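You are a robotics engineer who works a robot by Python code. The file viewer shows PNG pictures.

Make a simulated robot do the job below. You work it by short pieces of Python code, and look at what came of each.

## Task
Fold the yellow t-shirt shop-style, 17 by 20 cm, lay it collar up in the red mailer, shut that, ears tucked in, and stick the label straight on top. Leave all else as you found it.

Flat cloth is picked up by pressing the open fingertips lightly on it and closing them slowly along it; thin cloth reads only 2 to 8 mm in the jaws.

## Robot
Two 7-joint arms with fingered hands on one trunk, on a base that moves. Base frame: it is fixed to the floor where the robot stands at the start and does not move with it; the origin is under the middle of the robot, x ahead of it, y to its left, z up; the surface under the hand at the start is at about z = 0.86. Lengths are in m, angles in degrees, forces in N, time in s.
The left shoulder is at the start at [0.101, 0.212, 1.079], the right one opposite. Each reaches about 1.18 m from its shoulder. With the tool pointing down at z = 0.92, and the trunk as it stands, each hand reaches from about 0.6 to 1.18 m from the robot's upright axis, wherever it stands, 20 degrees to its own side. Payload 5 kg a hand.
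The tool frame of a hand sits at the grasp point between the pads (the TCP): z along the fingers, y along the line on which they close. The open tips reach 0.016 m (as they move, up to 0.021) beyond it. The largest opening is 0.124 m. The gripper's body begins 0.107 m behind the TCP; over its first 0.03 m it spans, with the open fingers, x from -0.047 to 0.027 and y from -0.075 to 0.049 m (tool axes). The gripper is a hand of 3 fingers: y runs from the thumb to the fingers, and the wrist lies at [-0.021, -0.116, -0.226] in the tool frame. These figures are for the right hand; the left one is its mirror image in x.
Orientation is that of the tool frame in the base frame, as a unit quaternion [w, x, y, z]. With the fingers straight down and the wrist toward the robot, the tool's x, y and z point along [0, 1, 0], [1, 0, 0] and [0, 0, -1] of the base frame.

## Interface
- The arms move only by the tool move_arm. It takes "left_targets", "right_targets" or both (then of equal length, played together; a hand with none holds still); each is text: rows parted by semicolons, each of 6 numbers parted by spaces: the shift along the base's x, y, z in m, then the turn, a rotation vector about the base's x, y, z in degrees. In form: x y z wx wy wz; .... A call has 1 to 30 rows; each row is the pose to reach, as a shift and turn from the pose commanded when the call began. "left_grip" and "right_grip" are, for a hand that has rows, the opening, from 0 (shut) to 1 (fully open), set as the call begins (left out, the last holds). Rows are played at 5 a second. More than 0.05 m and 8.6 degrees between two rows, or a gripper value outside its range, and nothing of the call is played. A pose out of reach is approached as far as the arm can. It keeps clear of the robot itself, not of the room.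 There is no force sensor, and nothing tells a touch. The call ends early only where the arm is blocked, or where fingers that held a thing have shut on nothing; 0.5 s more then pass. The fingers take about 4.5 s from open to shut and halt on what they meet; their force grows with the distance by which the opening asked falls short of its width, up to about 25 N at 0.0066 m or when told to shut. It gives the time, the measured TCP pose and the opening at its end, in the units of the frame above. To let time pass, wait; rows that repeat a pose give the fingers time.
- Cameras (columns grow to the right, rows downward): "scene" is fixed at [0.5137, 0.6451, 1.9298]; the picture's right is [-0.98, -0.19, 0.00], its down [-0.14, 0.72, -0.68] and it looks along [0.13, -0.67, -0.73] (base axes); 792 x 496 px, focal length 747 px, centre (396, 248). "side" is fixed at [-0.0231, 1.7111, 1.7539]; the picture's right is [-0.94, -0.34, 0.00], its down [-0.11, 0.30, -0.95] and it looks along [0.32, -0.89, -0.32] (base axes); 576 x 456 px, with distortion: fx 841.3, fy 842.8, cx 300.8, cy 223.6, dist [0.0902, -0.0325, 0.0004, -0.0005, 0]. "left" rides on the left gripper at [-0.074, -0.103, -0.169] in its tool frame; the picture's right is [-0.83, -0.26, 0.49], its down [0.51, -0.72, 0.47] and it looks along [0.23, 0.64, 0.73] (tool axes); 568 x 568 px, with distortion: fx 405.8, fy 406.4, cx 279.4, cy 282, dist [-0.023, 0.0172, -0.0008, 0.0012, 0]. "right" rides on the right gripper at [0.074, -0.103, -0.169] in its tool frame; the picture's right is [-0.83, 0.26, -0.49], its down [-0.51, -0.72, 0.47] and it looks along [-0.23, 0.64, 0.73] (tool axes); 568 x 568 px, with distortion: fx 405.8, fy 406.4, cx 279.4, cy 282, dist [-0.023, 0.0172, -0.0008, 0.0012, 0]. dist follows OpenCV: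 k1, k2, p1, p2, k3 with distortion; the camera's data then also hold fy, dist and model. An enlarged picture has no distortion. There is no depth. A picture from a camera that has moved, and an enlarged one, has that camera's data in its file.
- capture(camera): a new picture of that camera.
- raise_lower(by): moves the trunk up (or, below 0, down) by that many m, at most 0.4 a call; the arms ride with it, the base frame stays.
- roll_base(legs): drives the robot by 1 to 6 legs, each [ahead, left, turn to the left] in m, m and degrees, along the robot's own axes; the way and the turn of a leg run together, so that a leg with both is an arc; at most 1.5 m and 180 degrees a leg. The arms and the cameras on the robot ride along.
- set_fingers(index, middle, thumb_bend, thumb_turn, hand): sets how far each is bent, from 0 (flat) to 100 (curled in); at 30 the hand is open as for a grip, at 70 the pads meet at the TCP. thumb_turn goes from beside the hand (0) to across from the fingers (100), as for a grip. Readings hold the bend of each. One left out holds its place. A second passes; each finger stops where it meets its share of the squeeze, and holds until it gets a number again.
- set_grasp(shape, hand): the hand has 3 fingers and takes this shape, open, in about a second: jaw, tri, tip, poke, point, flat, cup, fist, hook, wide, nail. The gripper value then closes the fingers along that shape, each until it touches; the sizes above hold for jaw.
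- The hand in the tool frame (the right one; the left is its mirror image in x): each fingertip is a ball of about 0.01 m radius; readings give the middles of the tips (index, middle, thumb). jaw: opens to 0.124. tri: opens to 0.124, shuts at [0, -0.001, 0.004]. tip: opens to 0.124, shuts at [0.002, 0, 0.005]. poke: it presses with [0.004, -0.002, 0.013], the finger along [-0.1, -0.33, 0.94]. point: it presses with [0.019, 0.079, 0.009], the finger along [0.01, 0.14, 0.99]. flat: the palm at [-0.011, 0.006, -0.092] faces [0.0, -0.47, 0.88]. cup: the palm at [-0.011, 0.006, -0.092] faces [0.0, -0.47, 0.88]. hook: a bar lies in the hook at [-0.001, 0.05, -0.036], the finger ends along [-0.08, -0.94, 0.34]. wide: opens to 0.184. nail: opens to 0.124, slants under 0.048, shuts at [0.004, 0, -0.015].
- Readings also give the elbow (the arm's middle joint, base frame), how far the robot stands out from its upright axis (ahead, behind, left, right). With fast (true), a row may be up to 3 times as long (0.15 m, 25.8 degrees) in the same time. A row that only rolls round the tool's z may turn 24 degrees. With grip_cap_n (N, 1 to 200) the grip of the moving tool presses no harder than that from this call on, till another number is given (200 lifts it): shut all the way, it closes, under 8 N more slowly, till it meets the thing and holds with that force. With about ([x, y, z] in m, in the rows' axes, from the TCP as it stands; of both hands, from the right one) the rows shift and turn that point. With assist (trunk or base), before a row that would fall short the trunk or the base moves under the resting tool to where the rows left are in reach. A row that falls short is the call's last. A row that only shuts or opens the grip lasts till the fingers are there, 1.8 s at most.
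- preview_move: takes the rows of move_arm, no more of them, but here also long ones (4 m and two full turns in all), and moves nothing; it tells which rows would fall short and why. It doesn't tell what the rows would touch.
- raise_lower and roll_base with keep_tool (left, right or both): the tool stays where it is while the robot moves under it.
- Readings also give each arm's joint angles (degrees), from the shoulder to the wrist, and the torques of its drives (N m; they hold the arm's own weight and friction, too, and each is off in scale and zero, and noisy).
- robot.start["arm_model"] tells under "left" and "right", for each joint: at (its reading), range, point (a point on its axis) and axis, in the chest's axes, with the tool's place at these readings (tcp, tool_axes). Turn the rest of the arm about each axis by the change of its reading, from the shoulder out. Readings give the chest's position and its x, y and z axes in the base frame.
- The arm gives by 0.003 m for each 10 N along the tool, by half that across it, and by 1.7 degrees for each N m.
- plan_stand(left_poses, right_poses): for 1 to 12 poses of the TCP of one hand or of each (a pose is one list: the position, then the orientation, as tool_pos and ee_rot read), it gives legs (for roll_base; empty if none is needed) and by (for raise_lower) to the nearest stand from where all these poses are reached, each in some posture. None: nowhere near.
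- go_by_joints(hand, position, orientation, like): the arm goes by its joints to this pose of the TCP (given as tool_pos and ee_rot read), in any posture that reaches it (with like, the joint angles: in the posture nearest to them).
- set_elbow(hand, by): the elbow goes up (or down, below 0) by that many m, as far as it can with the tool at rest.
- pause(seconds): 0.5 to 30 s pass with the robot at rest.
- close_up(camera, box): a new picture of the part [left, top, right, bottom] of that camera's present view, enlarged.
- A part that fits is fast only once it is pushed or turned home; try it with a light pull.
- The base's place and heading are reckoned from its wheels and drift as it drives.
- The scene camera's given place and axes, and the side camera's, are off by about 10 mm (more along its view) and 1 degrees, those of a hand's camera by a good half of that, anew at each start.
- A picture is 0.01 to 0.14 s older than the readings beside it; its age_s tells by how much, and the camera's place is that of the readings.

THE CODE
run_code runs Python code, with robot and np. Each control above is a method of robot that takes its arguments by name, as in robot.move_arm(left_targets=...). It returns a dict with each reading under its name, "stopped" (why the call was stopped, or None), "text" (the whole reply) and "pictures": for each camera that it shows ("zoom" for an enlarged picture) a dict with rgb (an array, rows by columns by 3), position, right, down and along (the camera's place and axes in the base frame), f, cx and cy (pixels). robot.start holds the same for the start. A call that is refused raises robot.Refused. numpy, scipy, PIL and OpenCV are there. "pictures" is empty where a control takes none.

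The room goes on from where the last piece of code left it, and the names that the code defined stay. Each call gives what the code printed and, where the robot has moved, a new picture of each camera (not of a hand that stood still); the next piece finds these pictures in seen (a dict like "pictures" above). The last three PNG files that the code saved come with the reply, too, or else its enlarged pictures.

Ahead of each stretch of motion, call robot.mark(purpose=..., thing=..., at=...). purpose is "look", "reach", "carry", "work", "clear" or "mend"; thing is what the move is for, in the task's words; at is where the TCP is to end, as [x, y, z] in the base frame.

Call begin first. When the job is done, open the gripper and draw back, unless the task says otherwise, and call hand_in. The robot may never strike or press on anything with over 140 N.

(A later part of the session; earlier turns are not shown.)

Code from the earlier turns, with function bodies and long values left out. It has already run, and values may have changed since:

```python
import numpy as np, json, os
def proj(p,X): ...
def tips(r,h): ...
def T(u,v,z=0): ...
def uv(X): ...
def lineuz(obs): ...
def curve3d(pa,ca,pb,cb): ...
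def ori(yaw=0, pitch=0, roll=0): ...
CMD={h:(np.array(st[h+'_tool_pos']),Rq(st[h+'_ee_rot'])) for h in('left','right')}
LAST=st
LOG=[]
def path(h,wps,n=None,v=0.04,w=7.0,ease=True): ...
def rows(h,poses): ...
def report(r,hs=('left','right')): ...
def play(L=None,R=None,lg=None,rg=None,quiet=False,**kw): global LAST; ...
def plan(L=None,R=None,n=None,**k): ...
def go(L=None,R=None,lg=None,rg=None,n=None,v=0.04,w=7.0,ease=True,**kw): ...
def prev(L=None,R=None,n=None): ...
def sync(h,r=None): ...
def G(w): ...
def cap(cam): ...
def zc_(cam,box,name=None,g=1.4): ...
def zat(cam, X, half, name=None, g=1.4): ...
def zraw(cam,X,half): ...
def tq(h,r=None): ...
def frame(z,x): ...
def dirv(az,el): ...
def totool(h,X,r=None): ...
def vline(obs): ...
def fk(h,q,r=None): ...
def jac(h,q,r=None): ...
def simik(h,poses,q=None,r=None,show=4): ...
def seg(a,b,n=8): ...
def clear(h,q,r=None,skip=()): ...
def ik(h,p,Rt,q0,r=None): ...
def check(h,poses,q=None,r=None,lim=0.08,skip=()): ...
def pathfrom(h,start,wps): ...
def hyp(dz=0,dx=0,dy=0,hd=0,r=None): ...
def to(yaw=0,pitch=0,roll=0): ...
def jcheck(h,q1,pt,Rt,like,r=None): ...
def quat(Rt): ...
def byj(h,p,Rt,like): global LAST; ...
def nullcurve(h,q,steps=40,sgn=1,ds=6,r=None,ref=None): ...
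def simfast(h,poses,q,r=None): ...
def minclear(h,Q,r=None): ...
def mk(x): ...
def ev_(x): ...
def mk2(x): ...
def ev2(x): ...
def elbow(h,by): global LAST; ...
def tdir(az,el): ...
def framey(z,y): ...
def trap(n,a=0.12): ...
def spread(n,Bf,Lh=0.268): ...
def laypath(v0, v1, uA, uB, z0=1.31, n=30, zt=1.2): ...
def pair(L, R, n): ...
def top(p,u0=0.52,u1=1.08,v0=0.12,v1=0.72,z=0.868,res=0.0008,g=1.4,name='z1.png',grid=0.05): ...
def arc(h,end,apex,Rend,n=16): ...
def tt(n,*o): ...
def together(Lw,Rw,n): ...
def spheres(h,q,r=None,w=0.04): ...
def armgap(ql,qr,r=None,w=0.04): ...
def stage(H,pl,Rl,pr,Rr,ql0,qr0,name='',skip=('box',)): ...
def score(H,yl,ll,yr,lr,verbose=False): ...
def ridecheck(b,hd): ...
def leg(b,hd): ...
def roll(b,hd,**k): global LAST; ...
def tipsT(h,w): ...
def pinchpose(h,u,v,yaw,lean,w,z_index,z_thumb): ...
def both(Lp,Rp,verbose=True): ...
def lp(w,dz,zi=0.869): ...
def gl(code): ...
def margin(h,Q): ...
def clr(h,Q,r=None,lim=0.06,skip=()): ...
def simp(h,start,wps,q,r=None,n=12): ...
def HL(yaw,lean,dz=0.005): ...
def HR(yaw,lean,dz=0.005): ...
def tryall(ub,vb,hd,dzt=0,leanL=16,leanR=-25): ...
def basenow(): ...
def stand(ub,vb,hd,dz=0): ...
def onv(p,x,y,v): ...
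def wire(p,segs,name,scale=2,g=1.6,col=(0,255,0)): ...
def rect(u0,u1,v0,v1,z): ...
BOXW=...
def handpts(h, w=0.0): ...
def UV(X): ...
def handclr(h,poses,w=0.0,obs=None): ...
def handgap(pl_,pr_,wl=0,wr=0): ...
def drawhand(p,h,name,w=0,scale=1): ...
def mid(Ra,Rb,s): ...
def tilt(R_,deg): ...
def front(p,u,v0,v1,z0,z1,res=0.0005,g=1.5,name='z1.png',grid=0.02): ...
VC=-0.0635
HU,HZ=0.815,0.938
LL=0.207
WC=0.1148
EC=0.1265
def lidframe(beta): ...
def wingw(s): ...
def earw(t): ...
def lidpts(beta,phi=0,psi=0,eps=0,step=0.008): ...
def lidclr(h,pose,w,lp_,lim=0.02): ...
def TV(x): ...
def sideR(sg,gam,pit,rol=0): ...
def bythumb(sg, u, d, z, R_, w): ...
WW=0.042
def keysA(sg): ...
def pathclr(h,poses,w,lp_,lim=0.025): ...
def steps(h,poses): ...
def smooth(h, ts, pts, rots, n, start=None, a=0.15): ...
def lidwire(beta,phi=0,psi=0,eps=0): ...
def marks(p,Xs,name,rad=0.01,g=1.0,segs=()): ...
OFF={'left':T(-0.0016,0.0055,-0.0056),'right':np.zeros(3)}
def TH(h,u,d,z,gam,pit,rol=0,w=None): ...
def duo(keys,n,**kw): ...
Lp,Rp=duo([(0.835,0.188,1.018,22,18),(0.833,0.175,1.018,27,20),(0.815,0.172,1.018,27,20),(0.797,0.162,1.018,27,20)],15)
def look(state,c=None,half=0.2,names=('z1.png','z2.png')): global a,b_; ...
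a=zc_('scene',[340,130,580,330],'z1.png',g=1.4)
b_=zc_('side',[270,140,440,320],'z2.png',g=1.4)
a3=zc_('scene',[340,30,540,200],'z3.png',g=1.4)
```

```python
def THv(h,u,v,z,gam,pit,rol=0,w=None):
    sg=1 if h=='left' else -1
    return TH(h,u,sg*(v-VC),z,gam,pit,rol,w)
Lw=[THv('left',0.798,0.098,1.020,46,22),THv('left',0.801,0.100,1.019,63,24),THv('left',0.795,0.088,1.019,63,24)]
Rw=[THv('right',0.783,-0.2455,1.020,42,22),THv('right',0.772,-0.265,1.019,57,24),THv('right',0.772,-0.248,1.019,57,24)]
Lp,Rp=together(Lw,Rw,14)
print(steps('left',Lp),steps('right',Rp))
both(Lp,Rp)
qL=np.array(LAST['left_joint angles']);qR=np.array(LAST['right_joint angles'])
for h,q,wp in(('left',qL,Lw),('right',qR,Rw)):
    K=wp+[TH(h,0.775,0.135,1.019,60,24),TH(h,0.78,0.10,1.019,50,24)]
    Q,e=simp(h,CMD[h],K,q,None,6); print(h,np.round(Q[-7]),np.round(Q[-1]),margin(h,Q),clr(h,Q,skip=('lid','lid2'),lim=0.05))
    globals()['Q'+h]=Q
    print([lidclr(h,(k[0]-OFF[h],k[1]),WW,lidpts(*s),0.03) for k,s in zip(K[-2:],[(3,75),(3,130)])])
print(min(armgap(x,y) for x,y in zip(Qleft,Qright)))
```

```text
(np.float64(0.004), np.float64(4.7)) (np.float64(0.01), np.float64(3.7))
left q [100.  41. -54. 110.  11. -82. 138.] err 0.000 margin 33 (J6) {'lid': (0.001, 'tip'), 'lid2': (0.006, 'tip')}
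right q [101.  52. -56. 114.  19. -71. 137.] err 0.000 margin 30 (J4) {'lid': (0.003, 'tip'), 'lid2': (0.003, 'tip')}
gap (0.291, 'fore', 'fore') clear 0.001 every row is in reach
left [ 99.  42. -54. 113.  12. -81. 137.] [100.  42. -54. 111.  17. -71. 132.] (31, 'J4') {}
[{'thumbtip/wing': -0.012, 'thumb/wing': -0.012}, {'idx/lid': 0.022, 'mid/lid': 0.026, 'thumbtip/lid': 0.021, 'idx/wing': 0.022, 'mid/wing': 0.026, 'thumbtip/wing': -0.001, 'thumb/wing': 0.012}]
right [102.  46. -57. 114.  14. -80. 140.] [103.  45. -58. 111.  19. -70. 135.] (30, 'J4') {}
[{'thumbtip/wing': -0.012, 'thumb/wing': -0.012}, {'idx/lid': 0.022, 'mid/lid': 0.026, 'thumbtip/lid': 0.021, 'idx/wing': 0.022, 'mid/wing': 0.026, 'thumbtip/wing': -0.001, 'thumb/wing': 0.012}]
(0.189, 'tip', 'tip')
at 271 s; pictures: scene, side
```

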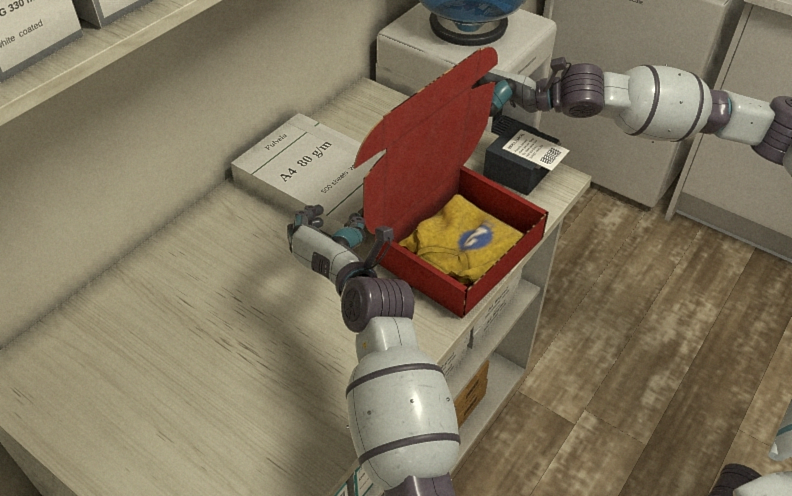

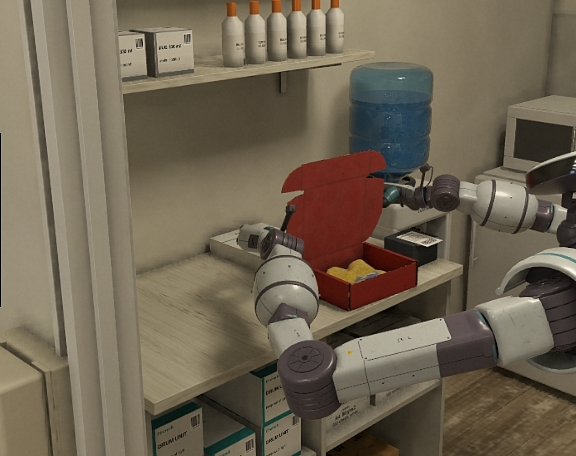

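```python
Lw=[THv('left',0.798,0.098,1.020,42,22),THv('left',0.801,0.100,1.019,56,24),THv('left',0.795,0.088,1.019,57,24)]
Rw=[THv('right',0.783,-0.2455,1.020,44,22),THv('right',0.772,-0.265,1.019,64,24),THv('right',0.772,-0.248,1.019,63,24)]
Lp,Rp=together(Lw,Rw,15)
print(steps('left',Lp),steps('right',Rp))
play(Lp,Rp)
a=zc_('scene',[320,40,600,330],'z1.png',g=1.4); b_=zc_('side',[270,140,440,320],'z2.png',g=1.4)
```

```text
(np.float64(0.004), np.float64(3.4)) (np.float64(0.01), np.float64(4.6))
left t=274.4 [ 0.7861 -0.2232  1.0159] err mm [1.1 3.2 0.9] deg [-0.2  0.4 -0.2] w 0.0396 elbow uv [0.31 0.47 0.93] q [99.7, 44.3, -53.6, 110.0, 15.8, -74.0, 134.8]
right t=274.4 [ 0.5922 -0.5825  1.0224] err mm [-3.2 -2.5  1.8] deg [ 0.3 -0.3  0.5] w 0.0422 elbow uv [ 0.28 -0.61  0.95] q [100.8, 50.5, -55.3, 114.6, 15.6, -78.3, 140.1]
at 275 s; pictures: scene, right, left, side, z1.png, z2.png
```

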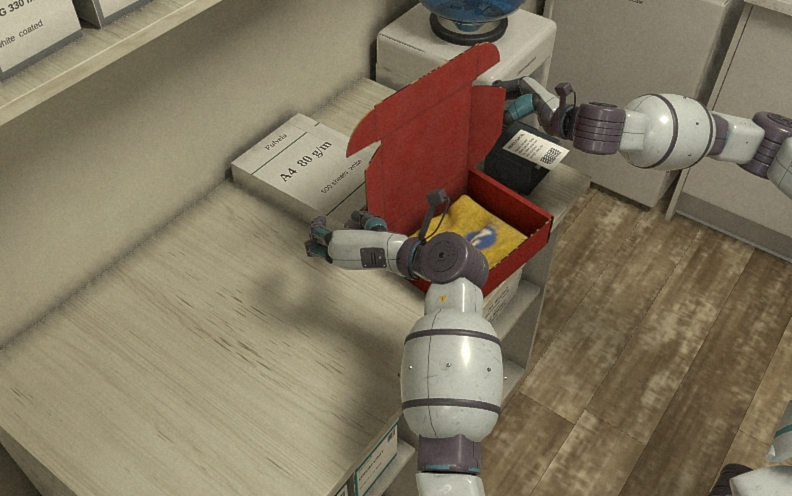

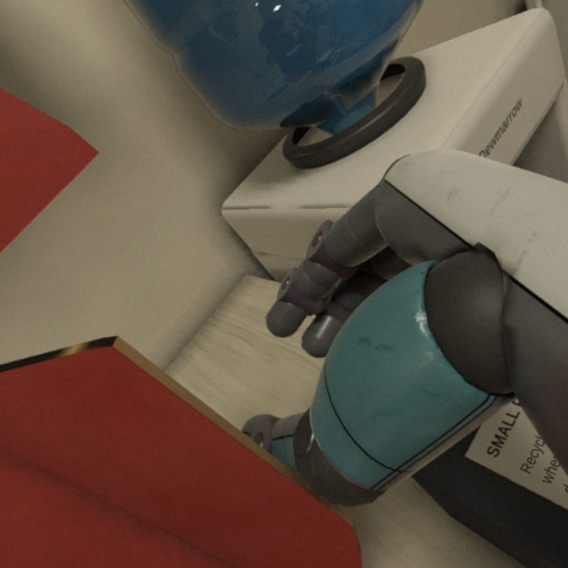

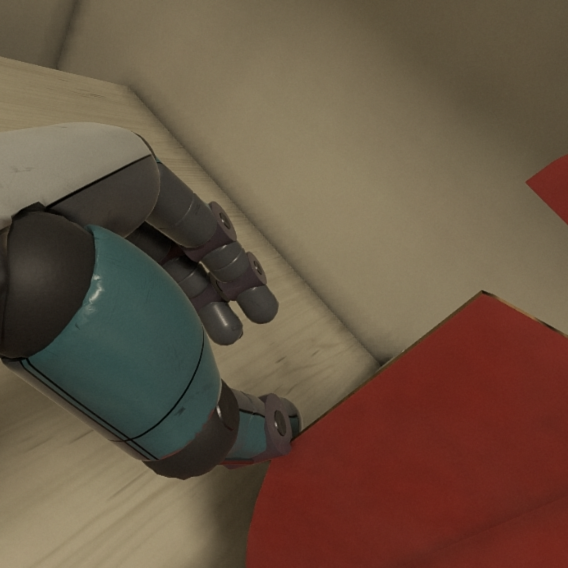

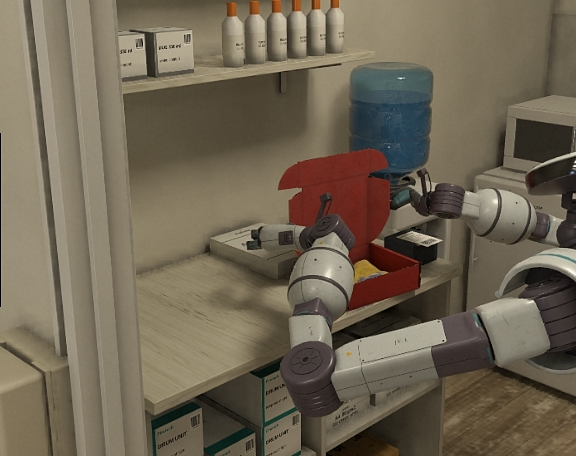

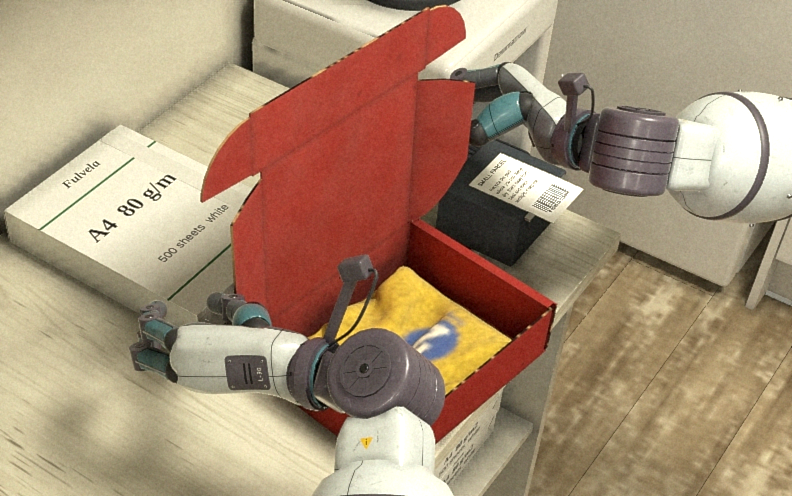

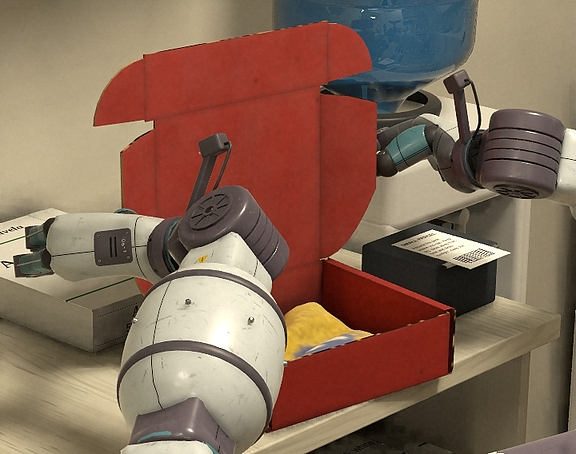

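```python
tt('FR top',(a,556,306),(b_,455,310)); tt('BR top',(a,420,217),(b_,326,256)); tt('FR bottom',(a,547,349),(b_,452,372))
tt('flap top L',(a,251,114),(b_,144,55)); tt('flap top R',(a,429,8),(b_,329,22))
tt('notch L',(a,260,175),(b_,154,127)); tt('notch R',(a,418,79),(b_,321,91))
tt('ear tip L',(a,201,201),(b_,94,126)); tt('wing top R',(a,475,82),(b_,376,102)); tt('wing top L',(a,232,224),(b_,121,152))
for h in ('left','right'): print(h,[np.round(uv(t-OFF[h]),4) for t in tips(LAST,h)],LAST[h+'_width'],LAST[h+'_bend'],LAST[h+'_joint torques'])
print([ (e['left_joint torques'],e['right_joint torques']) for e in LOG[-3:]])
```

```text
FR top [ 0.5464 -0.186   0.9365] [0.001, 0.001]
BR top [ 0.7436 -0.2099  0.9456] [0.0035, 0.0035]
FR bottom [ 0.5478 -0.1886  0.8638] [0.0, 0.0]
flap top L [0.7941 0.0348 1.2164] [0.0001, 0.0001]
flap top R [ 0.7588 -0.2197  1.2138] [0.0003, 0.0003]
notch L [0.7955 0.0203 1.1349] [0.0005, 0.0005]
notch R [ 0.7548 -0.2032  1.1384] [0.0005, 0.0005]
ear tip L [0.805  0.0988 1.1504] [0.0006, 0.0006]
wing top R [ 0.7126 -0.2504  1.1248] [0.0007, 0.0007]
wing top L [0.7807 0.0839 1.124 ] [0.0007, 0.0007]
left [array([0.8325, 0.1414, 1.027 ]), array([0.8239, 0.1462, 1.0064]), array([0.7958, 0.0943, 1.0197])] 0.0396 [57.0, 57.0, 58.0, 100.0] [39.77, 0.67, 14.96, 8.96, -0.2, 1.66, -0.01]
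right [array([ 0.8029, -0.3059,  1.0272]), array([ 0.7944, -0.3102,  1.0058]), array([ 0.769 , -0.2508,  1.0211])] 0.0422 [56.0, 56.0, 56.0, 100.0] [34.13, 1.71, 16.22, 4.52, -1.17, 1.74, -0.19]
[([44.95, 8.46, 17.17, 6.16, 0.53, 1.63, 0.12], [39.3, -0.32, 20.65, -0.74, 0.16, 1.49, -0.07]), ([39.33, 10.82, 18.32, 4.69, 0.14, 1.54, -0.18], [36.82, 7.74, 20.07, 3.02, 0.0, 2.03, -0.45]), ([39.77, 0.67, 14.96, 8.96, -0.2, 1.66, -0.01], [34.13, 1.71, 16.22, 4.52, -1.17, 1.74, -0.19])]
at 275 s; pictures: none, as the robot has not moved
```

```python
EL,ER=T(0.781,0.085,1.025),T(0.713,-0.252,1.035)
cL=CMD['left'][1].inv().apply(EL-CMD['left'][0]); cR=CMD['right'][1].inv().apply(ER-CMD['right'][0])
def byc(h,E,gam,pit=24):
    R_=sideR(1 if h=='left' else -1,gam,pit); return (E-R_.apply(cL if h=='left' else cR),R_)
Lw=[byc('left',T(0.778,0.087,1.025),58),byc('left',T(0.752,0.103,1.025),62),byc('left',T(0.750,0.094,1.025),62)]
Rw=[byc('right',T(0.716,-0.250,1.035),72),byc('right',T(0.748,-0.231,1.035),72),byc('right',T(0.750,-0.221,1.035),70)]
Lp,Rp=together(Lw,Rw,15)
print(steps('left',Lp),steps('right',Rp)); both(Lp,Rp)
```

```text
(np.float64(0.011), np.float64(0.9)) (np.float64(0.012), np.float64(2.0))
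left q [ 99.  45. -54. 115.  12. -82. 139.] err 0.000 margin 28 (J4) {'lid': (0.006, 'tip'), 'lid2': (0.006, 'tip')}
right q [103.  42. -58. 108.  10. -87. 142.] err 0.000 margin 25 (J6) {'lid': (-0.01, 'tip'), 'lid2': (-0.01, 'tip')}
gap (0.231, 'fore', 'fore') clear -0.01 every row is in reach
at 276 s; pictures: scene, right, left, side
```

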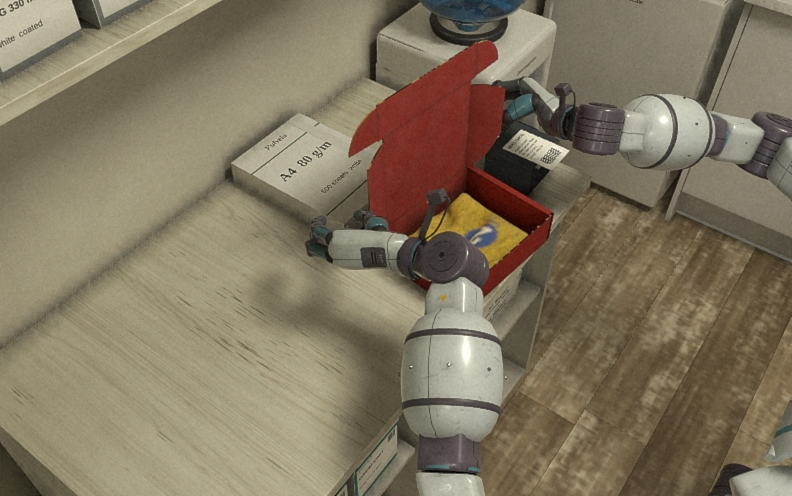

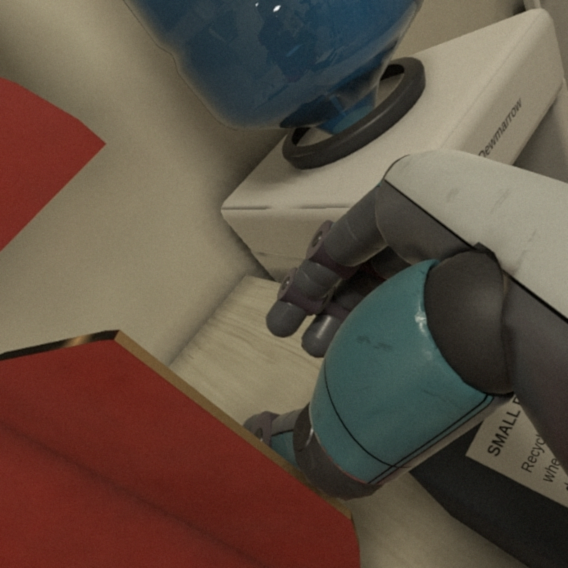

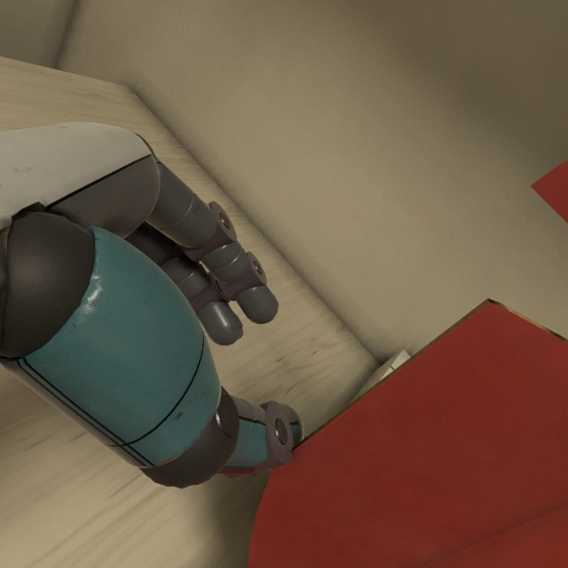

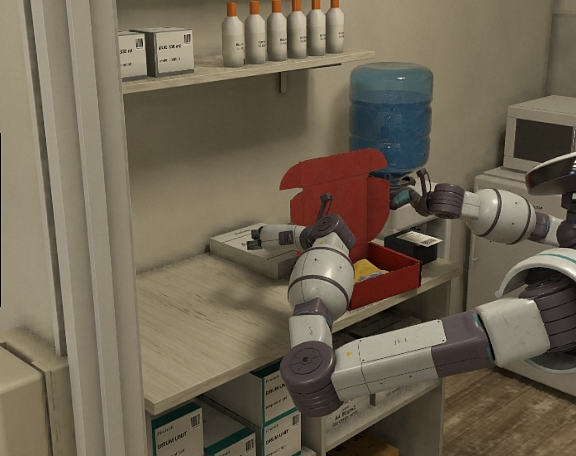

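```python
play(Lp,Rp)
a=zc_('scene',[320,40,600,330],'z1.png',g=1.4); b_=zc_('side',[270,140,440,320],'z2.png',g=1.4)
for h in ('left','right'): print(h,[np.round(uv(t-OFF[h]),4) for t in tips(LAST,h)],LAST[h+'_width'],LAST[h+'_bend'],LAST[h+'_joint torques'])
```

```text
left t=279.0 [ 0.7587 -0.2004  1.0155] err mm [0.3 1.5 0.5] deg [-0.1  0.  -0.1] w 0.0413 elbow uv [0.3  0.48 0.93] q [98.6, 45.2, -53.5, 115.5, 12.5, -82.2, 138.6]
right t=279.0 [ 0.6338 -0.5737  1.0219] err mm [-1.3 -0.3  1.3] deg [ 0.  -0.2  0.2] w 0.0426 elbow uv [ 0.33 -0.56  0.95] q [103.6, 42.5, -58.1, 108.5, 10.0, -86.4, 142.8]
left [array([0.7961, 0.1526, 1.0268]), array([0.7872, 0.1568, 1.0062]), array([0.7628, 0.0998, 1.0188])] 0.0413 [57.0, 57.0, 57.0, 100.0] [38.85, 3.77, 15.89, 6.13, -0.92, 1.31, 0.09]
right [array([ 0.8338, -0.283 ,  1.0268]), array([ 0.8248, -0.2863,  1.0054]), array([ 0.8059, -0.2243,  1.0206])] 0.0426 [56.0, 56.0, 56.0, 100.0] [37.15, 3.31, 17.25, 4.26, -1.39, 0.98, -0.2]
at 279 s; pictures: scene, right, left, side, z1.png, z2.png
```

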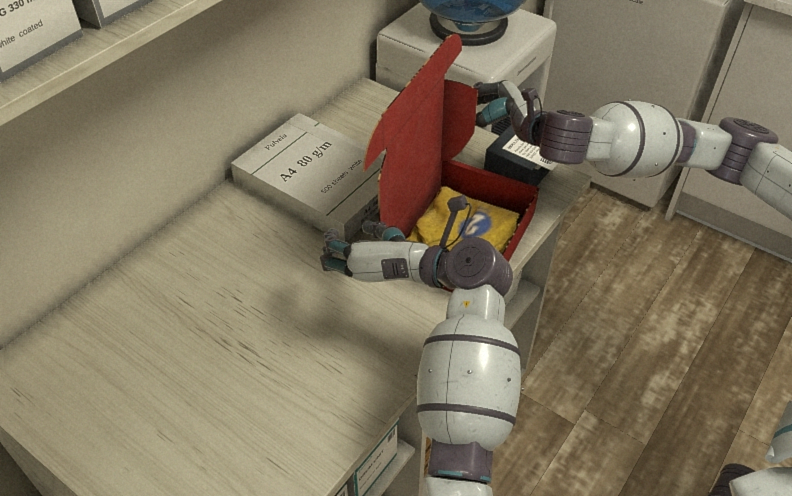

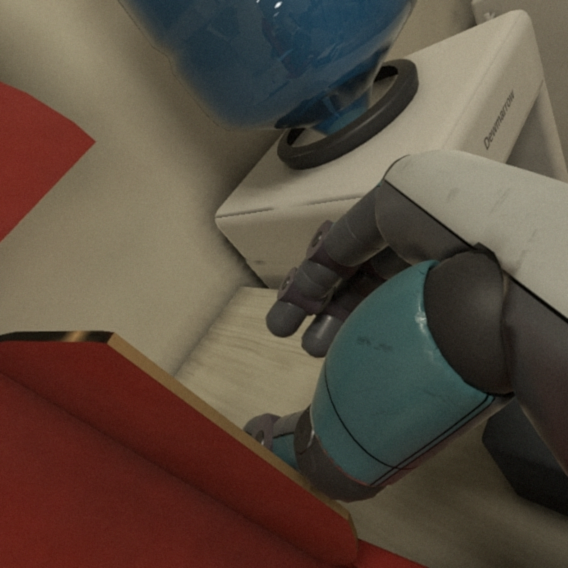

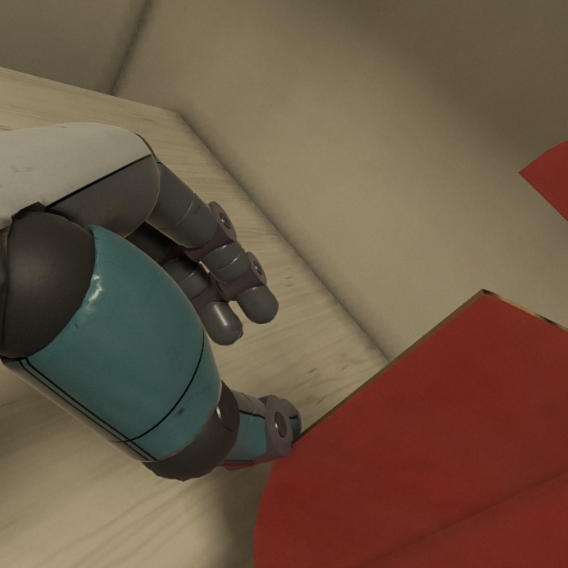

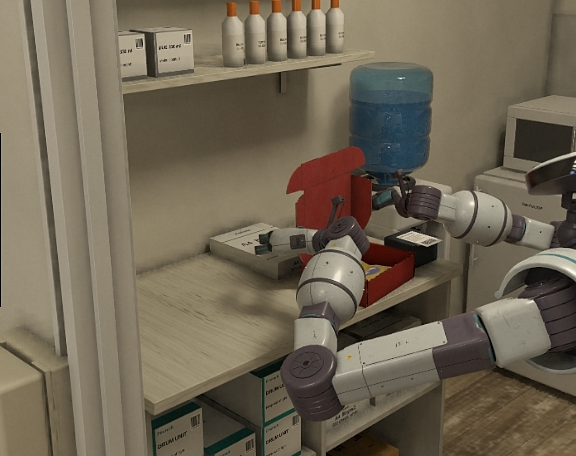

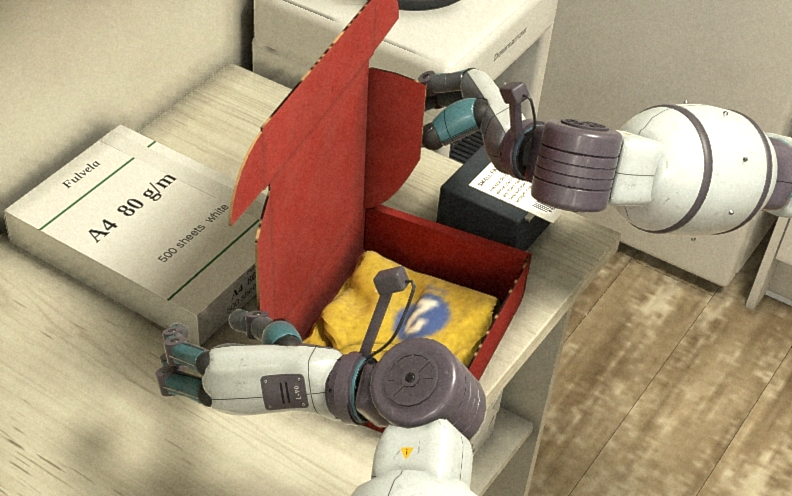

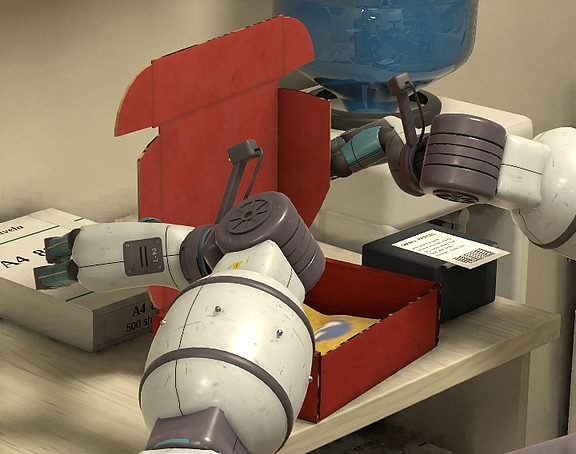

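```python
def boxfit(obs,x0,verbose=True):
    # obs: list of (name,picture,x,y); x=[uh,vh,yaw,beta,phiL,phiR,psi,epsL,epsR]
    from scipy.optimize import least_squares
    def res(x):
        F=feat(x); r=[]
        for nm,p,px,py in obs:
            X=F[nm]; d=np.dot(X-p['position'],p['along']); q=np.ravel(proj(p,X))[:2]; r+=list((q-[px,py])*d/p['f']*1000)
        return np.r_[r,(np.array(x)-x0)*np.array([3,3,.01,.01,.005,.005,.01,.005,.005])]
    s=least_squares(res,x0,loss='soft_l1',f_scale=1.5,x_scale=[.01,.01,1,1,1,1,1,1,1])
    if verbose: print('hinge u,v %.4f %.4f yaw %.1f | beta %.1f wings L %.0f R %.0f | flap %.1f ears L %.0f R %.0f'%tuple(s.x),'res',np.round(np.hypot(*s.fun[:2*len(obs)].reshape(-1,2).T),1))
    return s.x
def B2W(x,p):
    c,s=np.cos(np.radians(x[2])),np.sin(np.radians(x[2])); return T(x[0]+c*p[0]-s*p[1],x[1]+s*p[0]+c*p[1],p[2])
def feat(x):
    a,n=lidframe(x[3]); a2,n2=lidframe(x[3]+x[6]); O=np.array([0,0,HZ]); V=np.array([0,1.,0]); O2=O+a*LL; F={}
    for nm,sg,ph,ep in(('L',1,x[4],x[7]),('R',-1,x[5],x[8])):
        f,e=np.radians([ph,ep])
        F['F%s top'%nm]=np.array([-0.204,sg*0.1305,0.937]); F['F%s bottom'%nm]=np.array([-0.204,sg*0.1315,0.862])
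        F['B%s top'%nm]=np.array([0.001,sg*0.1305,0.937]); F['B%s bottom'%nm]=np.array([0.001,sg*0.1315,0.862])
        F['flap top '+nm]=O2+a2*0.071+sg*V*(EC+0.002); F['notch '+nm]=O+a*0.198+sg*V*WC
        F['wing top '+nm]=O+a*0.186+sg*V*(WC+0.064*np.cos(f))-n*0.064*np.sin(f)
        F['wing knee '+nm]=O+a*0.084+sg*V*(WC+0.064*np.cos(f))-n*0.064*np.sin(f)
        F['ear tip '+nm]=O2+a2*0.006+sg*V*(EC+0.067*np.cos(e))-n2*0.067*np.sin(e)
    return {k:B2W(x,v) for k,v in F.items()}
obs=[('FR top',a,531,254),('FR top',b_,440,284),('FL bottom',b_,317,423),('FL top',b_,317,355),('FR bottom',b_,437,345),('flap top L',a,262,128),('flap top L',b_,152,61),('flap top R',b_,281,15),
('notch L',a,268,192),('notch L',b_,159,133),('notch R',a,370,68),('notch R',b_,278,88),('ear tip L',a,230,226),('ear tip L',b_,115,135),('wing top R',a,424,85),('wing top R',b_,329,100),('wing top L',a,257,240),('wing top L',b_,138,160)]
XB=boxfit(obs,np.array([0.79,-0.06,8,0,15,60,0,0,0.]))
F=feat(XB); print({k:np.round(uv(F[k]),3) for k in('FL top','FR top','BL top','BR top','wing knee L','wing knee R')})
```

```text
hinge u,v 0.7895 -0.0805 yaw 9.5 | beta -1.1 wings L 16 R 80 | flap 0.6 ears L 0 R 0 res [0.1 1.5 1.2 1.  0.8 1.3 1.6 2.3 3.3 0.5 2.6 3.2 0.6 1.3 1.9 1.3 1.9 0.3]
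{'FL top': array([0.567, 0.014, 0.937]), 'FR top': array([ 0.61 , -0.243,  0.937]), 'BL top': array([0.769, 0.048, 0.937]), 'BR top': array([ 0.812, -0.209,  0.937]), 'wing knee L': array([0.745, 0.091, 1.022]), 'wing knee R': array([ 0.75 , -0.215,  1.023])}
at 279 s; pictures: none, as the robot has not moved
```

```python
F=feat(XB); EL=F['wing knee L']+[0,0,0.003]
cL=CMD['left'][1].inv().apply(EL-CMD['left'][0])
def edgeL(phi,pre=0.0): return T(0.812-0.064*np.sin(np.radians(phi)),VC+WC+0.064*np.cos(np.radians(phi))-pre,1.025)
Lw=[byc('left',T(0.768,0.099,1.025),63),byc('left',edgeL(24,0.003),64),byc('left',edgeL(42,0.004),64),byc('left',edgeL(58,0.003),63)]
Rw=[THv('right',0.803,-0.200,1.020,71,24),THv('right',0.801,-0.188,1.020,72,24),THv('right',0.801,-0.187,1.020,72,24),THv('right',0.801,-0.187,1.020,72,24)]
Lp,Rp=together(Lw,Rw,20)
print(steps('left',Lp),steps('right',Rp)); print(np.round([np.r_[uv(x[0]),uv(y[0])] for x,y in zip(Lp,Rp)][::2],3))
check('left',Lp);check('right',Rp)
```

```text
(np.float64(0.006), np.float64(0.2)) (np.float64(0.006), np.float64(0.2))
[[ 0.775  0.134  1.015  0.816 -0.254  1.021]
 [ 0.783  0.137  1.015  0.813 -0.244  1.021]
 [ 0.793  0.141  1.015  0.811 -0.234  1.022]
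 [ 0.803  0.145  1.015  0.809 -0.226  1.022]
 [ 0.812  0.15   1.015  0.808 -0.221  1.022]
 [ 0.811  0.149  1.015  0.807 -0.219  1.022]
 [ 0.802  0.143  1.015  0.807 -0.219  1.022]
 [ 0.794  0.137  1.015  0.807 -0.219  1.022]
 [ 0.789  0.131  1.015  0.807 -0.219  1.022]
 [ 0.786  0.126  1.015  0.807 -0.219  1.022]]
left q [ 99.  43. -54. 113.  11. -83. 139.] err 0.000 margin 28 (J4) {'lid': (-0.002, 'tip'), 'box': (0.071, 'tip'), 'lid2': (0.017, 'tip')}
right q [105.  38. -60. 109.   7. -93. 144.] err 0.000 margin 22 (J6) {'lid': (-0.01, 'finger'), 'box': (0.073, 'tip'), 'disp': (0.064, 'finger'), 'lid2': (-0.008, 'tip'), 'label': (0.079, 'fore')}
at 279 s; pictures: none, as the robot has not moved
```

```python
Lw=[byc('left',T(0.762,0.097,1.025),63),byc('left',T(0.775,0.101,1.025),64),byc('left',edgeL(42,0.004),64),byc('left',edgeL(58,0.003),63)]
Lp,Rp=together(Lw,Rw,18)
play(Lp,Rp)
a=zc_('scene',[320,30,600,320],'z1.png',g=1.4); b_=zc_('side',[270,140,440,320],'z2.png',g=1.4)
for h in ('left','right'): print(h,[np.round(uv(t-OFF[h]),4) for t in tips(LAST,h)],LAST[h+'_width'],LAST[h+'_bend'],LAST[h+'_joint torques'])
```

```text
left t=283.3 [ 0.7656 -0.2135  1.0155] err mm [-0.4  0.9  0.8] deg [-0.4  0.1 -0.2] w 0.0419 elbow uv [0.31 0.47 0.93] q [99.6, 43.3, -54.6, 113.6, 11.5, -83.0, 139.2]
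right t=283.3 [ 0.6414 -0.5359  1.022 ] err mm [-0.8  0.1  0.4] deg [ 0.  -0.   0.3] w 0.0419 elbow uv [ 0.35 -0.54  0.95] q [104.4, 38.3, -59.4, 109.0, 7.6, -92.4, 144.2]
left [array([0.8074, 0.144 , 1.0267]), array([0.7985, 0.1479, 1.0061]), array([0.7751, 0.0906, 1.0189])] 0.0419 [57.0, 57.0, 57.0, 100.0] [38.51, 5.19, 13.71, 6.63, -1.12, 1.01, 0.04]
right [array([ 0.8241, -0.2461,  1.0269]), array([ 0.8149, -0.2491,  1.0056]), array([ 0.7992, -0.1875,  1.0211])] 0.0419 [56.0, 56.0, 56.0, 100.0] [38.84, 1.68, 17.6, 4.06, -1.53, 1.02, -0.14]
at 283 s; pictures: scene, right, left, side, z1.png, z2.png
```

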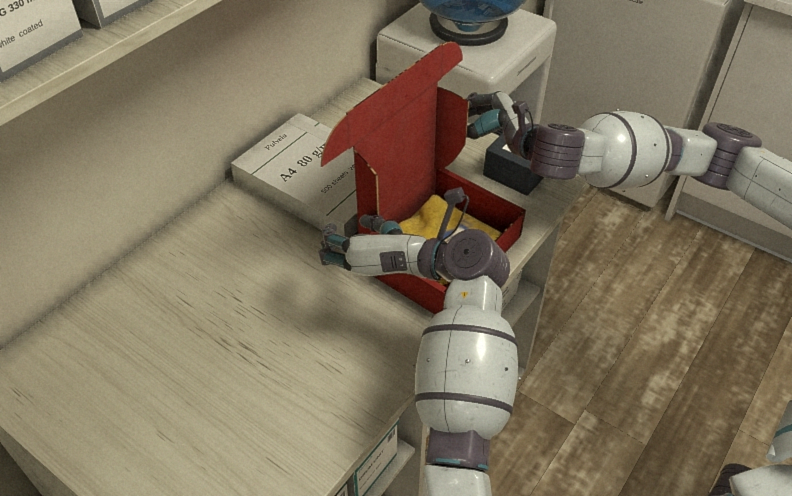

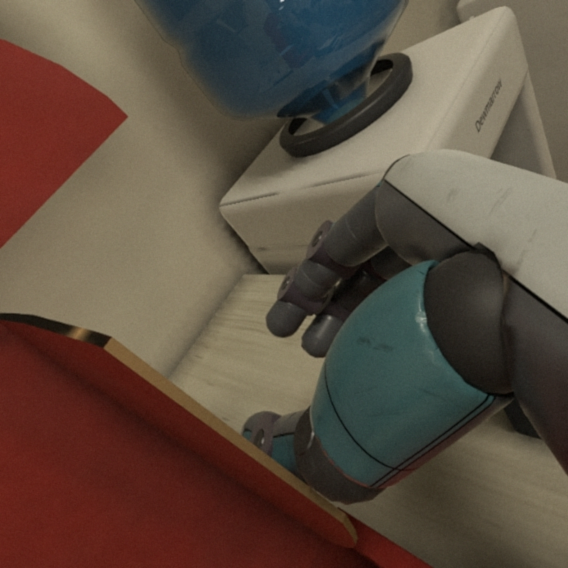

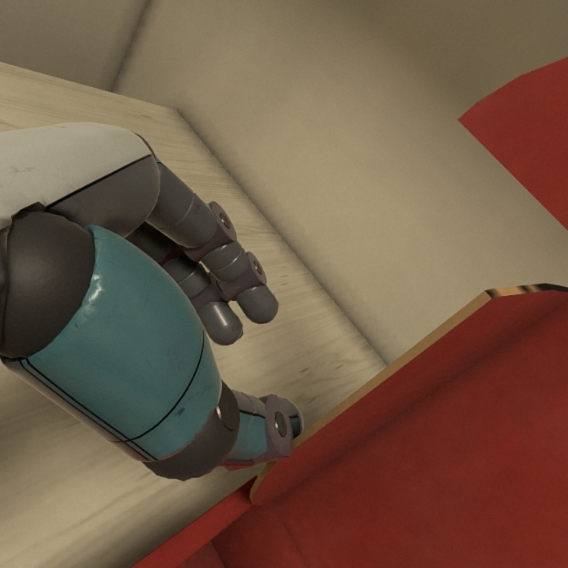

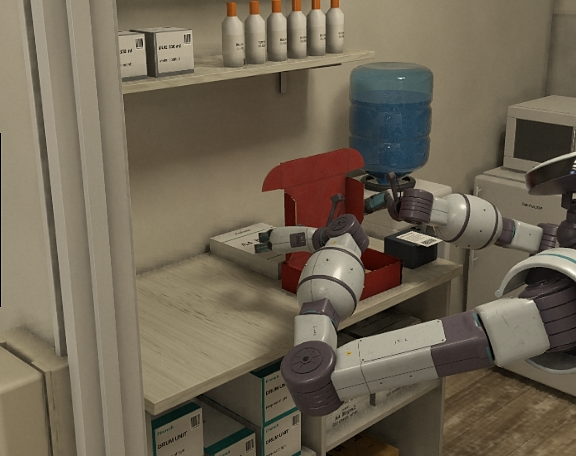

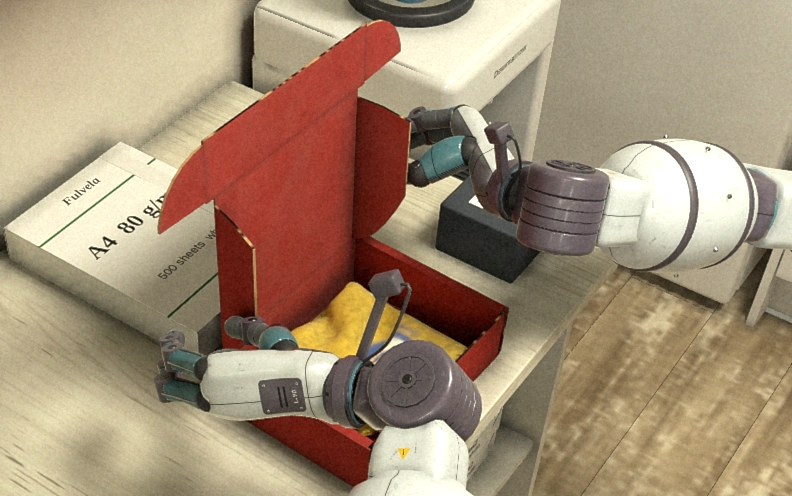

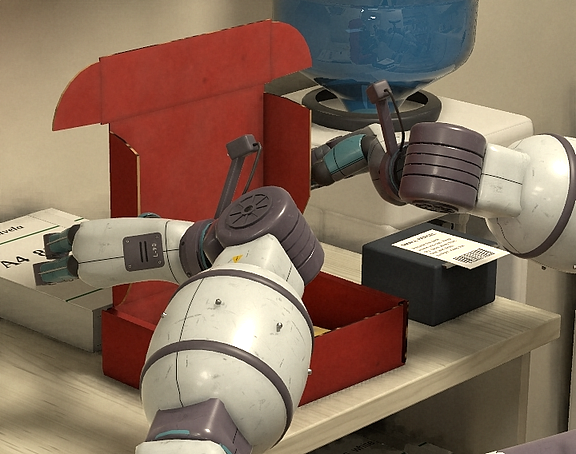

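```python
obs=[('FR top',a,508,308),('FR top',b_,408,303),('FR bottom',b_,405,364),('BL top',b_,102,311),('BL bottom',b_,103,372),('flap top L',a,203,143),('flap top L',b_,100,57),('flap top R',b_,272,21),('flap top R',a,366,21),
('notch L',a,215,204),('notch L',b_,110,131),('notch R',a,358,96),('notch R',b_,264,93),('ear tip L',a,159,234),('ear tip L',b_,52,130),('wing top R',a,410,122),('wing top R',b_,310,109),('wing top L',a,254,248),('wing top L',b_,138,155)]
XB=boxfit(obs,np.array([0.81,-0.06,0,0,65,80,0,0,0.]))
F=feat(XB); print({k:np.round(uv(F[k]),3) for k in('FL top','FR top','BL top','BR top','wing knee L','wing knee R')})
```

```text
hinge u,v 0.8107 -0.0529 yaw -2.5 | beta -0.9 wings L 75 R 81 | flap 0.5 ears L -0 R 0 res [0.2 3.1 0.8 1.1 3.4 1.5 1.7 2.3 3.4 0.4 1.3 0.8 2.8 0.4 0.6 1.  0.4 0.  0.2]
{'FL top': array([0.613, 0.086, 0.937]), 'FR top': array([ 0.601, -0.174,  0.937]), 'BL top': array([0.817, 0.077, 0.937]), 'BR top': array([ 0.806, -0.183,  0.937]), 'wing knee L': array([0.756, 0.081, 1.023]), 'wing knee R': array([ 0.743, -0.174,  1.023])}
at 283 s; pictures: none, as the robot has not moved
```

```python
Rp=smooth('right',[0.45,1],[THv('right',0.797,-0.212,1.020,66,24)[0],THv('right',0.768,-0.218,1.020,58,24)[0]],[(1,sideR(-1,58,24))],8)
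play(None,Rp)
a=zc_('scene',[320,30,600,320],'z1.png',g=1.4); b_=zc_('side',[270,140,440,320],'z2.png',g=1.4)
```

```text
right t=285.6 [ 0.6057 -0.5518  1.0218] err mm [-1.4 -0.6  0.2] deg [-0.1  0.2 -0.1] w 0.0419 elbow uv [ 0.29 -0.6   0.95] q [101.2, 48.9, -55.9, 114.6, 16.8, -76.3, 138.1]
at 286 s; pictures: scene, right, side, z1.png, z2.png
```

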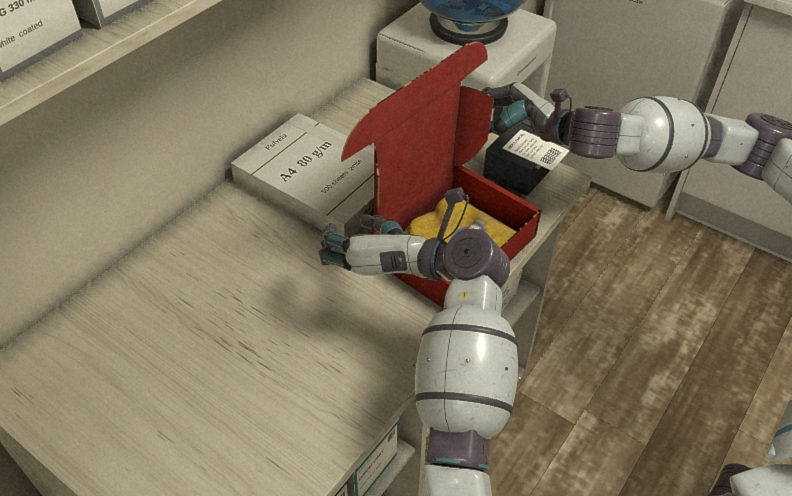

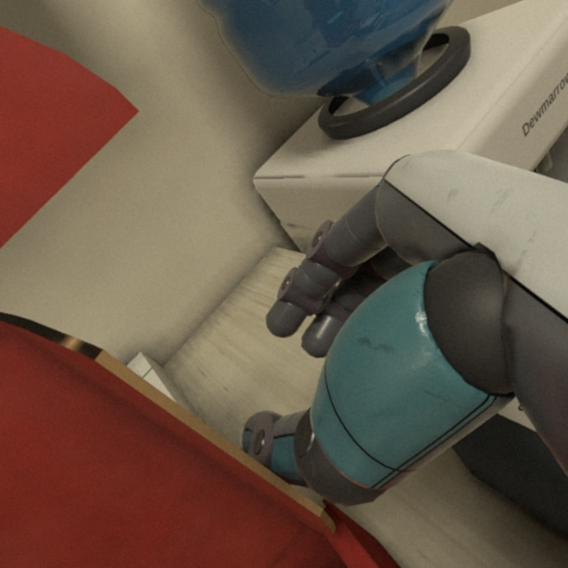

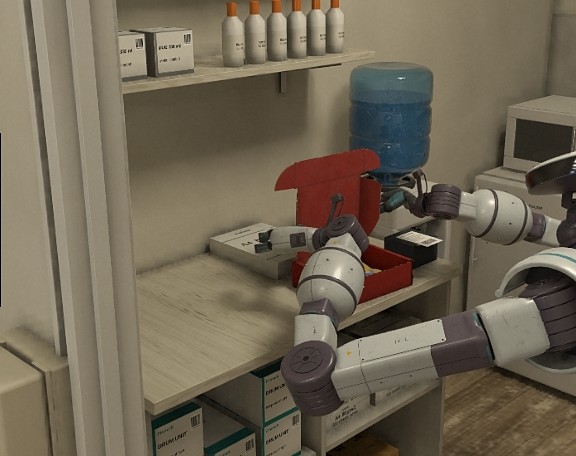

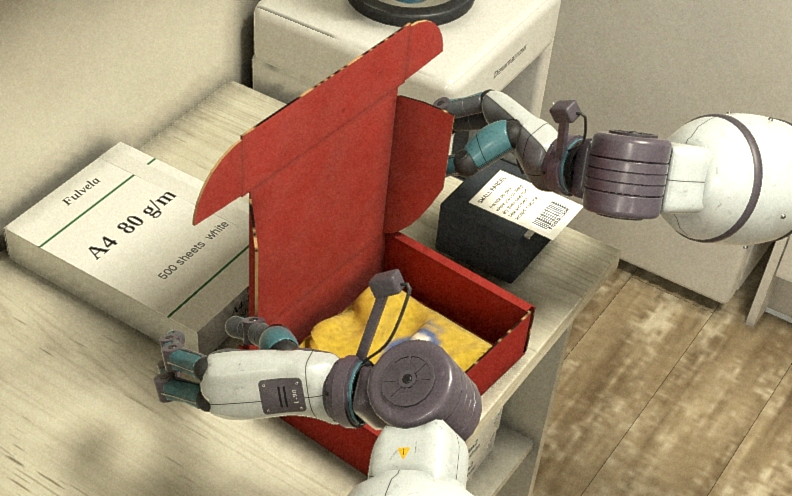

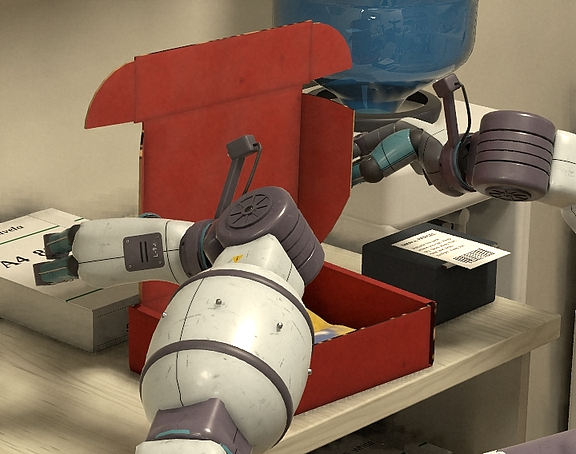

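```python
obs=[('FR top',a,534,308),('FR top',b_,436,302),('FR bottom',b_,433,364),('BL top',b_,129,308),('BL bottom',b_,130,369),('BR top',a,399,232),('flap top L',a,241,137),('flap top L',b_,135,57),('flap top R',b_,312,21),('flap top R',a,410,20),
('notch L',a,249,196),('notch L',b_,142,130),('notch R',a,398,94),('notch R',b_,302,92),('ear tip L',a,193,225),('ear tip L',b_,85,128),('wing top R',a,454,112),('wing top R',b_,354,110),('wing top L',a,255,240),('wing top L',b_,141,152)]
XB=boxfit(obs,np.array([0.79,-0.08,-3,0,50,60,0,0,0.]))
F=feat(XB); print({k:np.round(uv(F[k]),3) for k in('FL top','FR top','BL top','BR top','wing knee L','wing knee R')})
for h in ('left','right'): print(h,[np.round(uv(t-OFF[h]),4) for t in tips(LAST,h)],LAST[h+'_width'],LAST[h+'_bend'],LAST[h+'_joint torques'])
```

```text
hinge u,v 0.7919 -0.0820 yaw -5.6 | beta 0.9 wings L 49 R 64 | flap 1.6 ears L 2 R 0 res [ 1.8  0.6  1.9  2.4  1.6 10.2  1.5  1.8  1.6  3.8  0.3  2.5  1.8  1.9  0.6  0.2  1.3  2.5  8.4  4.8]
{'FL top': array([0.602, 0.068, 0.937]), 'FR top': array([ 0.576, -0.192,  0.937]), 'BL top': array([0.806, 0.048, 0.937]), 'BR top': array([ 0.78 , -0.212,  0.937]), 'wing knee L': array([0.758, 0.079, 1.021]), 'wing knee R': array([ 0.72 , -0.219,  1.021])}
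left [array([0.8076, 0.1438, 1.0265]), array([0.7987, 0.1478, 1.0059]), array([0.7753, 0.0889, 1.0191])] 0.0422 [57.0, 57.0, 56.0, 100.0] [39.66, 6.06, 14.15, 6.22, -1.22, 0.73, 0.2]
right [array([ 0.8042, -0.2706,  1.0267]), array([ 0.7959, -0.2758,  1.0055]), array([ 0.7674, -0.2203,  1.02  ])] 0.0419 [56.0, 56.0, 56.0, 100.0] [35.2, 5.73, 18.16, 3.22, -1.43, 1.2, -0.18]
at 286 s; pictures: none, as the robot has not moved
```

```python
robot.mark(purpose="reach",thing="red mailer lid wings",at=list(map(float,THv('right',0.75,-0.262,1.072,62,18)[0])))
Lp=smooth('left',[0.45,1],[THv('left',0.780,0.115,1.024,62,23)[0],THv('left',0.787,0.122,1.070,56,18)[0]],[(1,sideR(1,56,18))],9)
Rp=smooth('right',[0.45,1],[THv('right',0.772,-0.256,1.025,59,23)[0],THv('right',0.757,-0.268,1.070,64,18)[0]],[(1,sideR(-1,64,18))],9)
check('left',Lp);check('right',Rp)
play(Lp,Rp)
a=zc_('scene',[320,30,600,320],'z1.png',g=1.4); b_=zc_('side',[270,140,440,320],'z2.png',g=1.4)
```

```text
left q [100.  48. -51. 112.  17. -69. 137.] err 0.000 margin 30 (J4) {'lid': (0.011, 'tip'), 'box': (0.073, 'tip'), 'lid2': (0.026, 'tip')}
right q [101.  52. -53. 117.  14. -78. 143.] err 0.000 margin 26 (J4) {'lid': (0.005, 'tip'), 'box': (0.078, 'tip'), 'disp': (0.06, 'tip'), 'lid2': (0.029, 'tip'), 'label': (0.078, 'finger')}
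left t=287.9 [ 0.7919 -0.1923  1.0656] err mm [-0.3  0.2 -0. ] deg [ 0.2 -0.1 -0.1] w 0.0426 elbow uv [0.29 0.5  0.95] q [100.0, 48.4, -51.0, 111.8, 16.6, -69.0, 136.6]
right t=287.9 [ 0.5719 -0.5923  1.072 ] err mm [-0.8 -0.4  0.8] deg [ 0.4 -0.  -0. ] w 0.0403 elbow uv [ 0.27 -0.63  0.96] q [101.2, 52.6, -52.8, 117.3, 14.4, -78.4, 143.2]
at 288 s; pictures: scene, right, left, side, z1.png, z2.png
```

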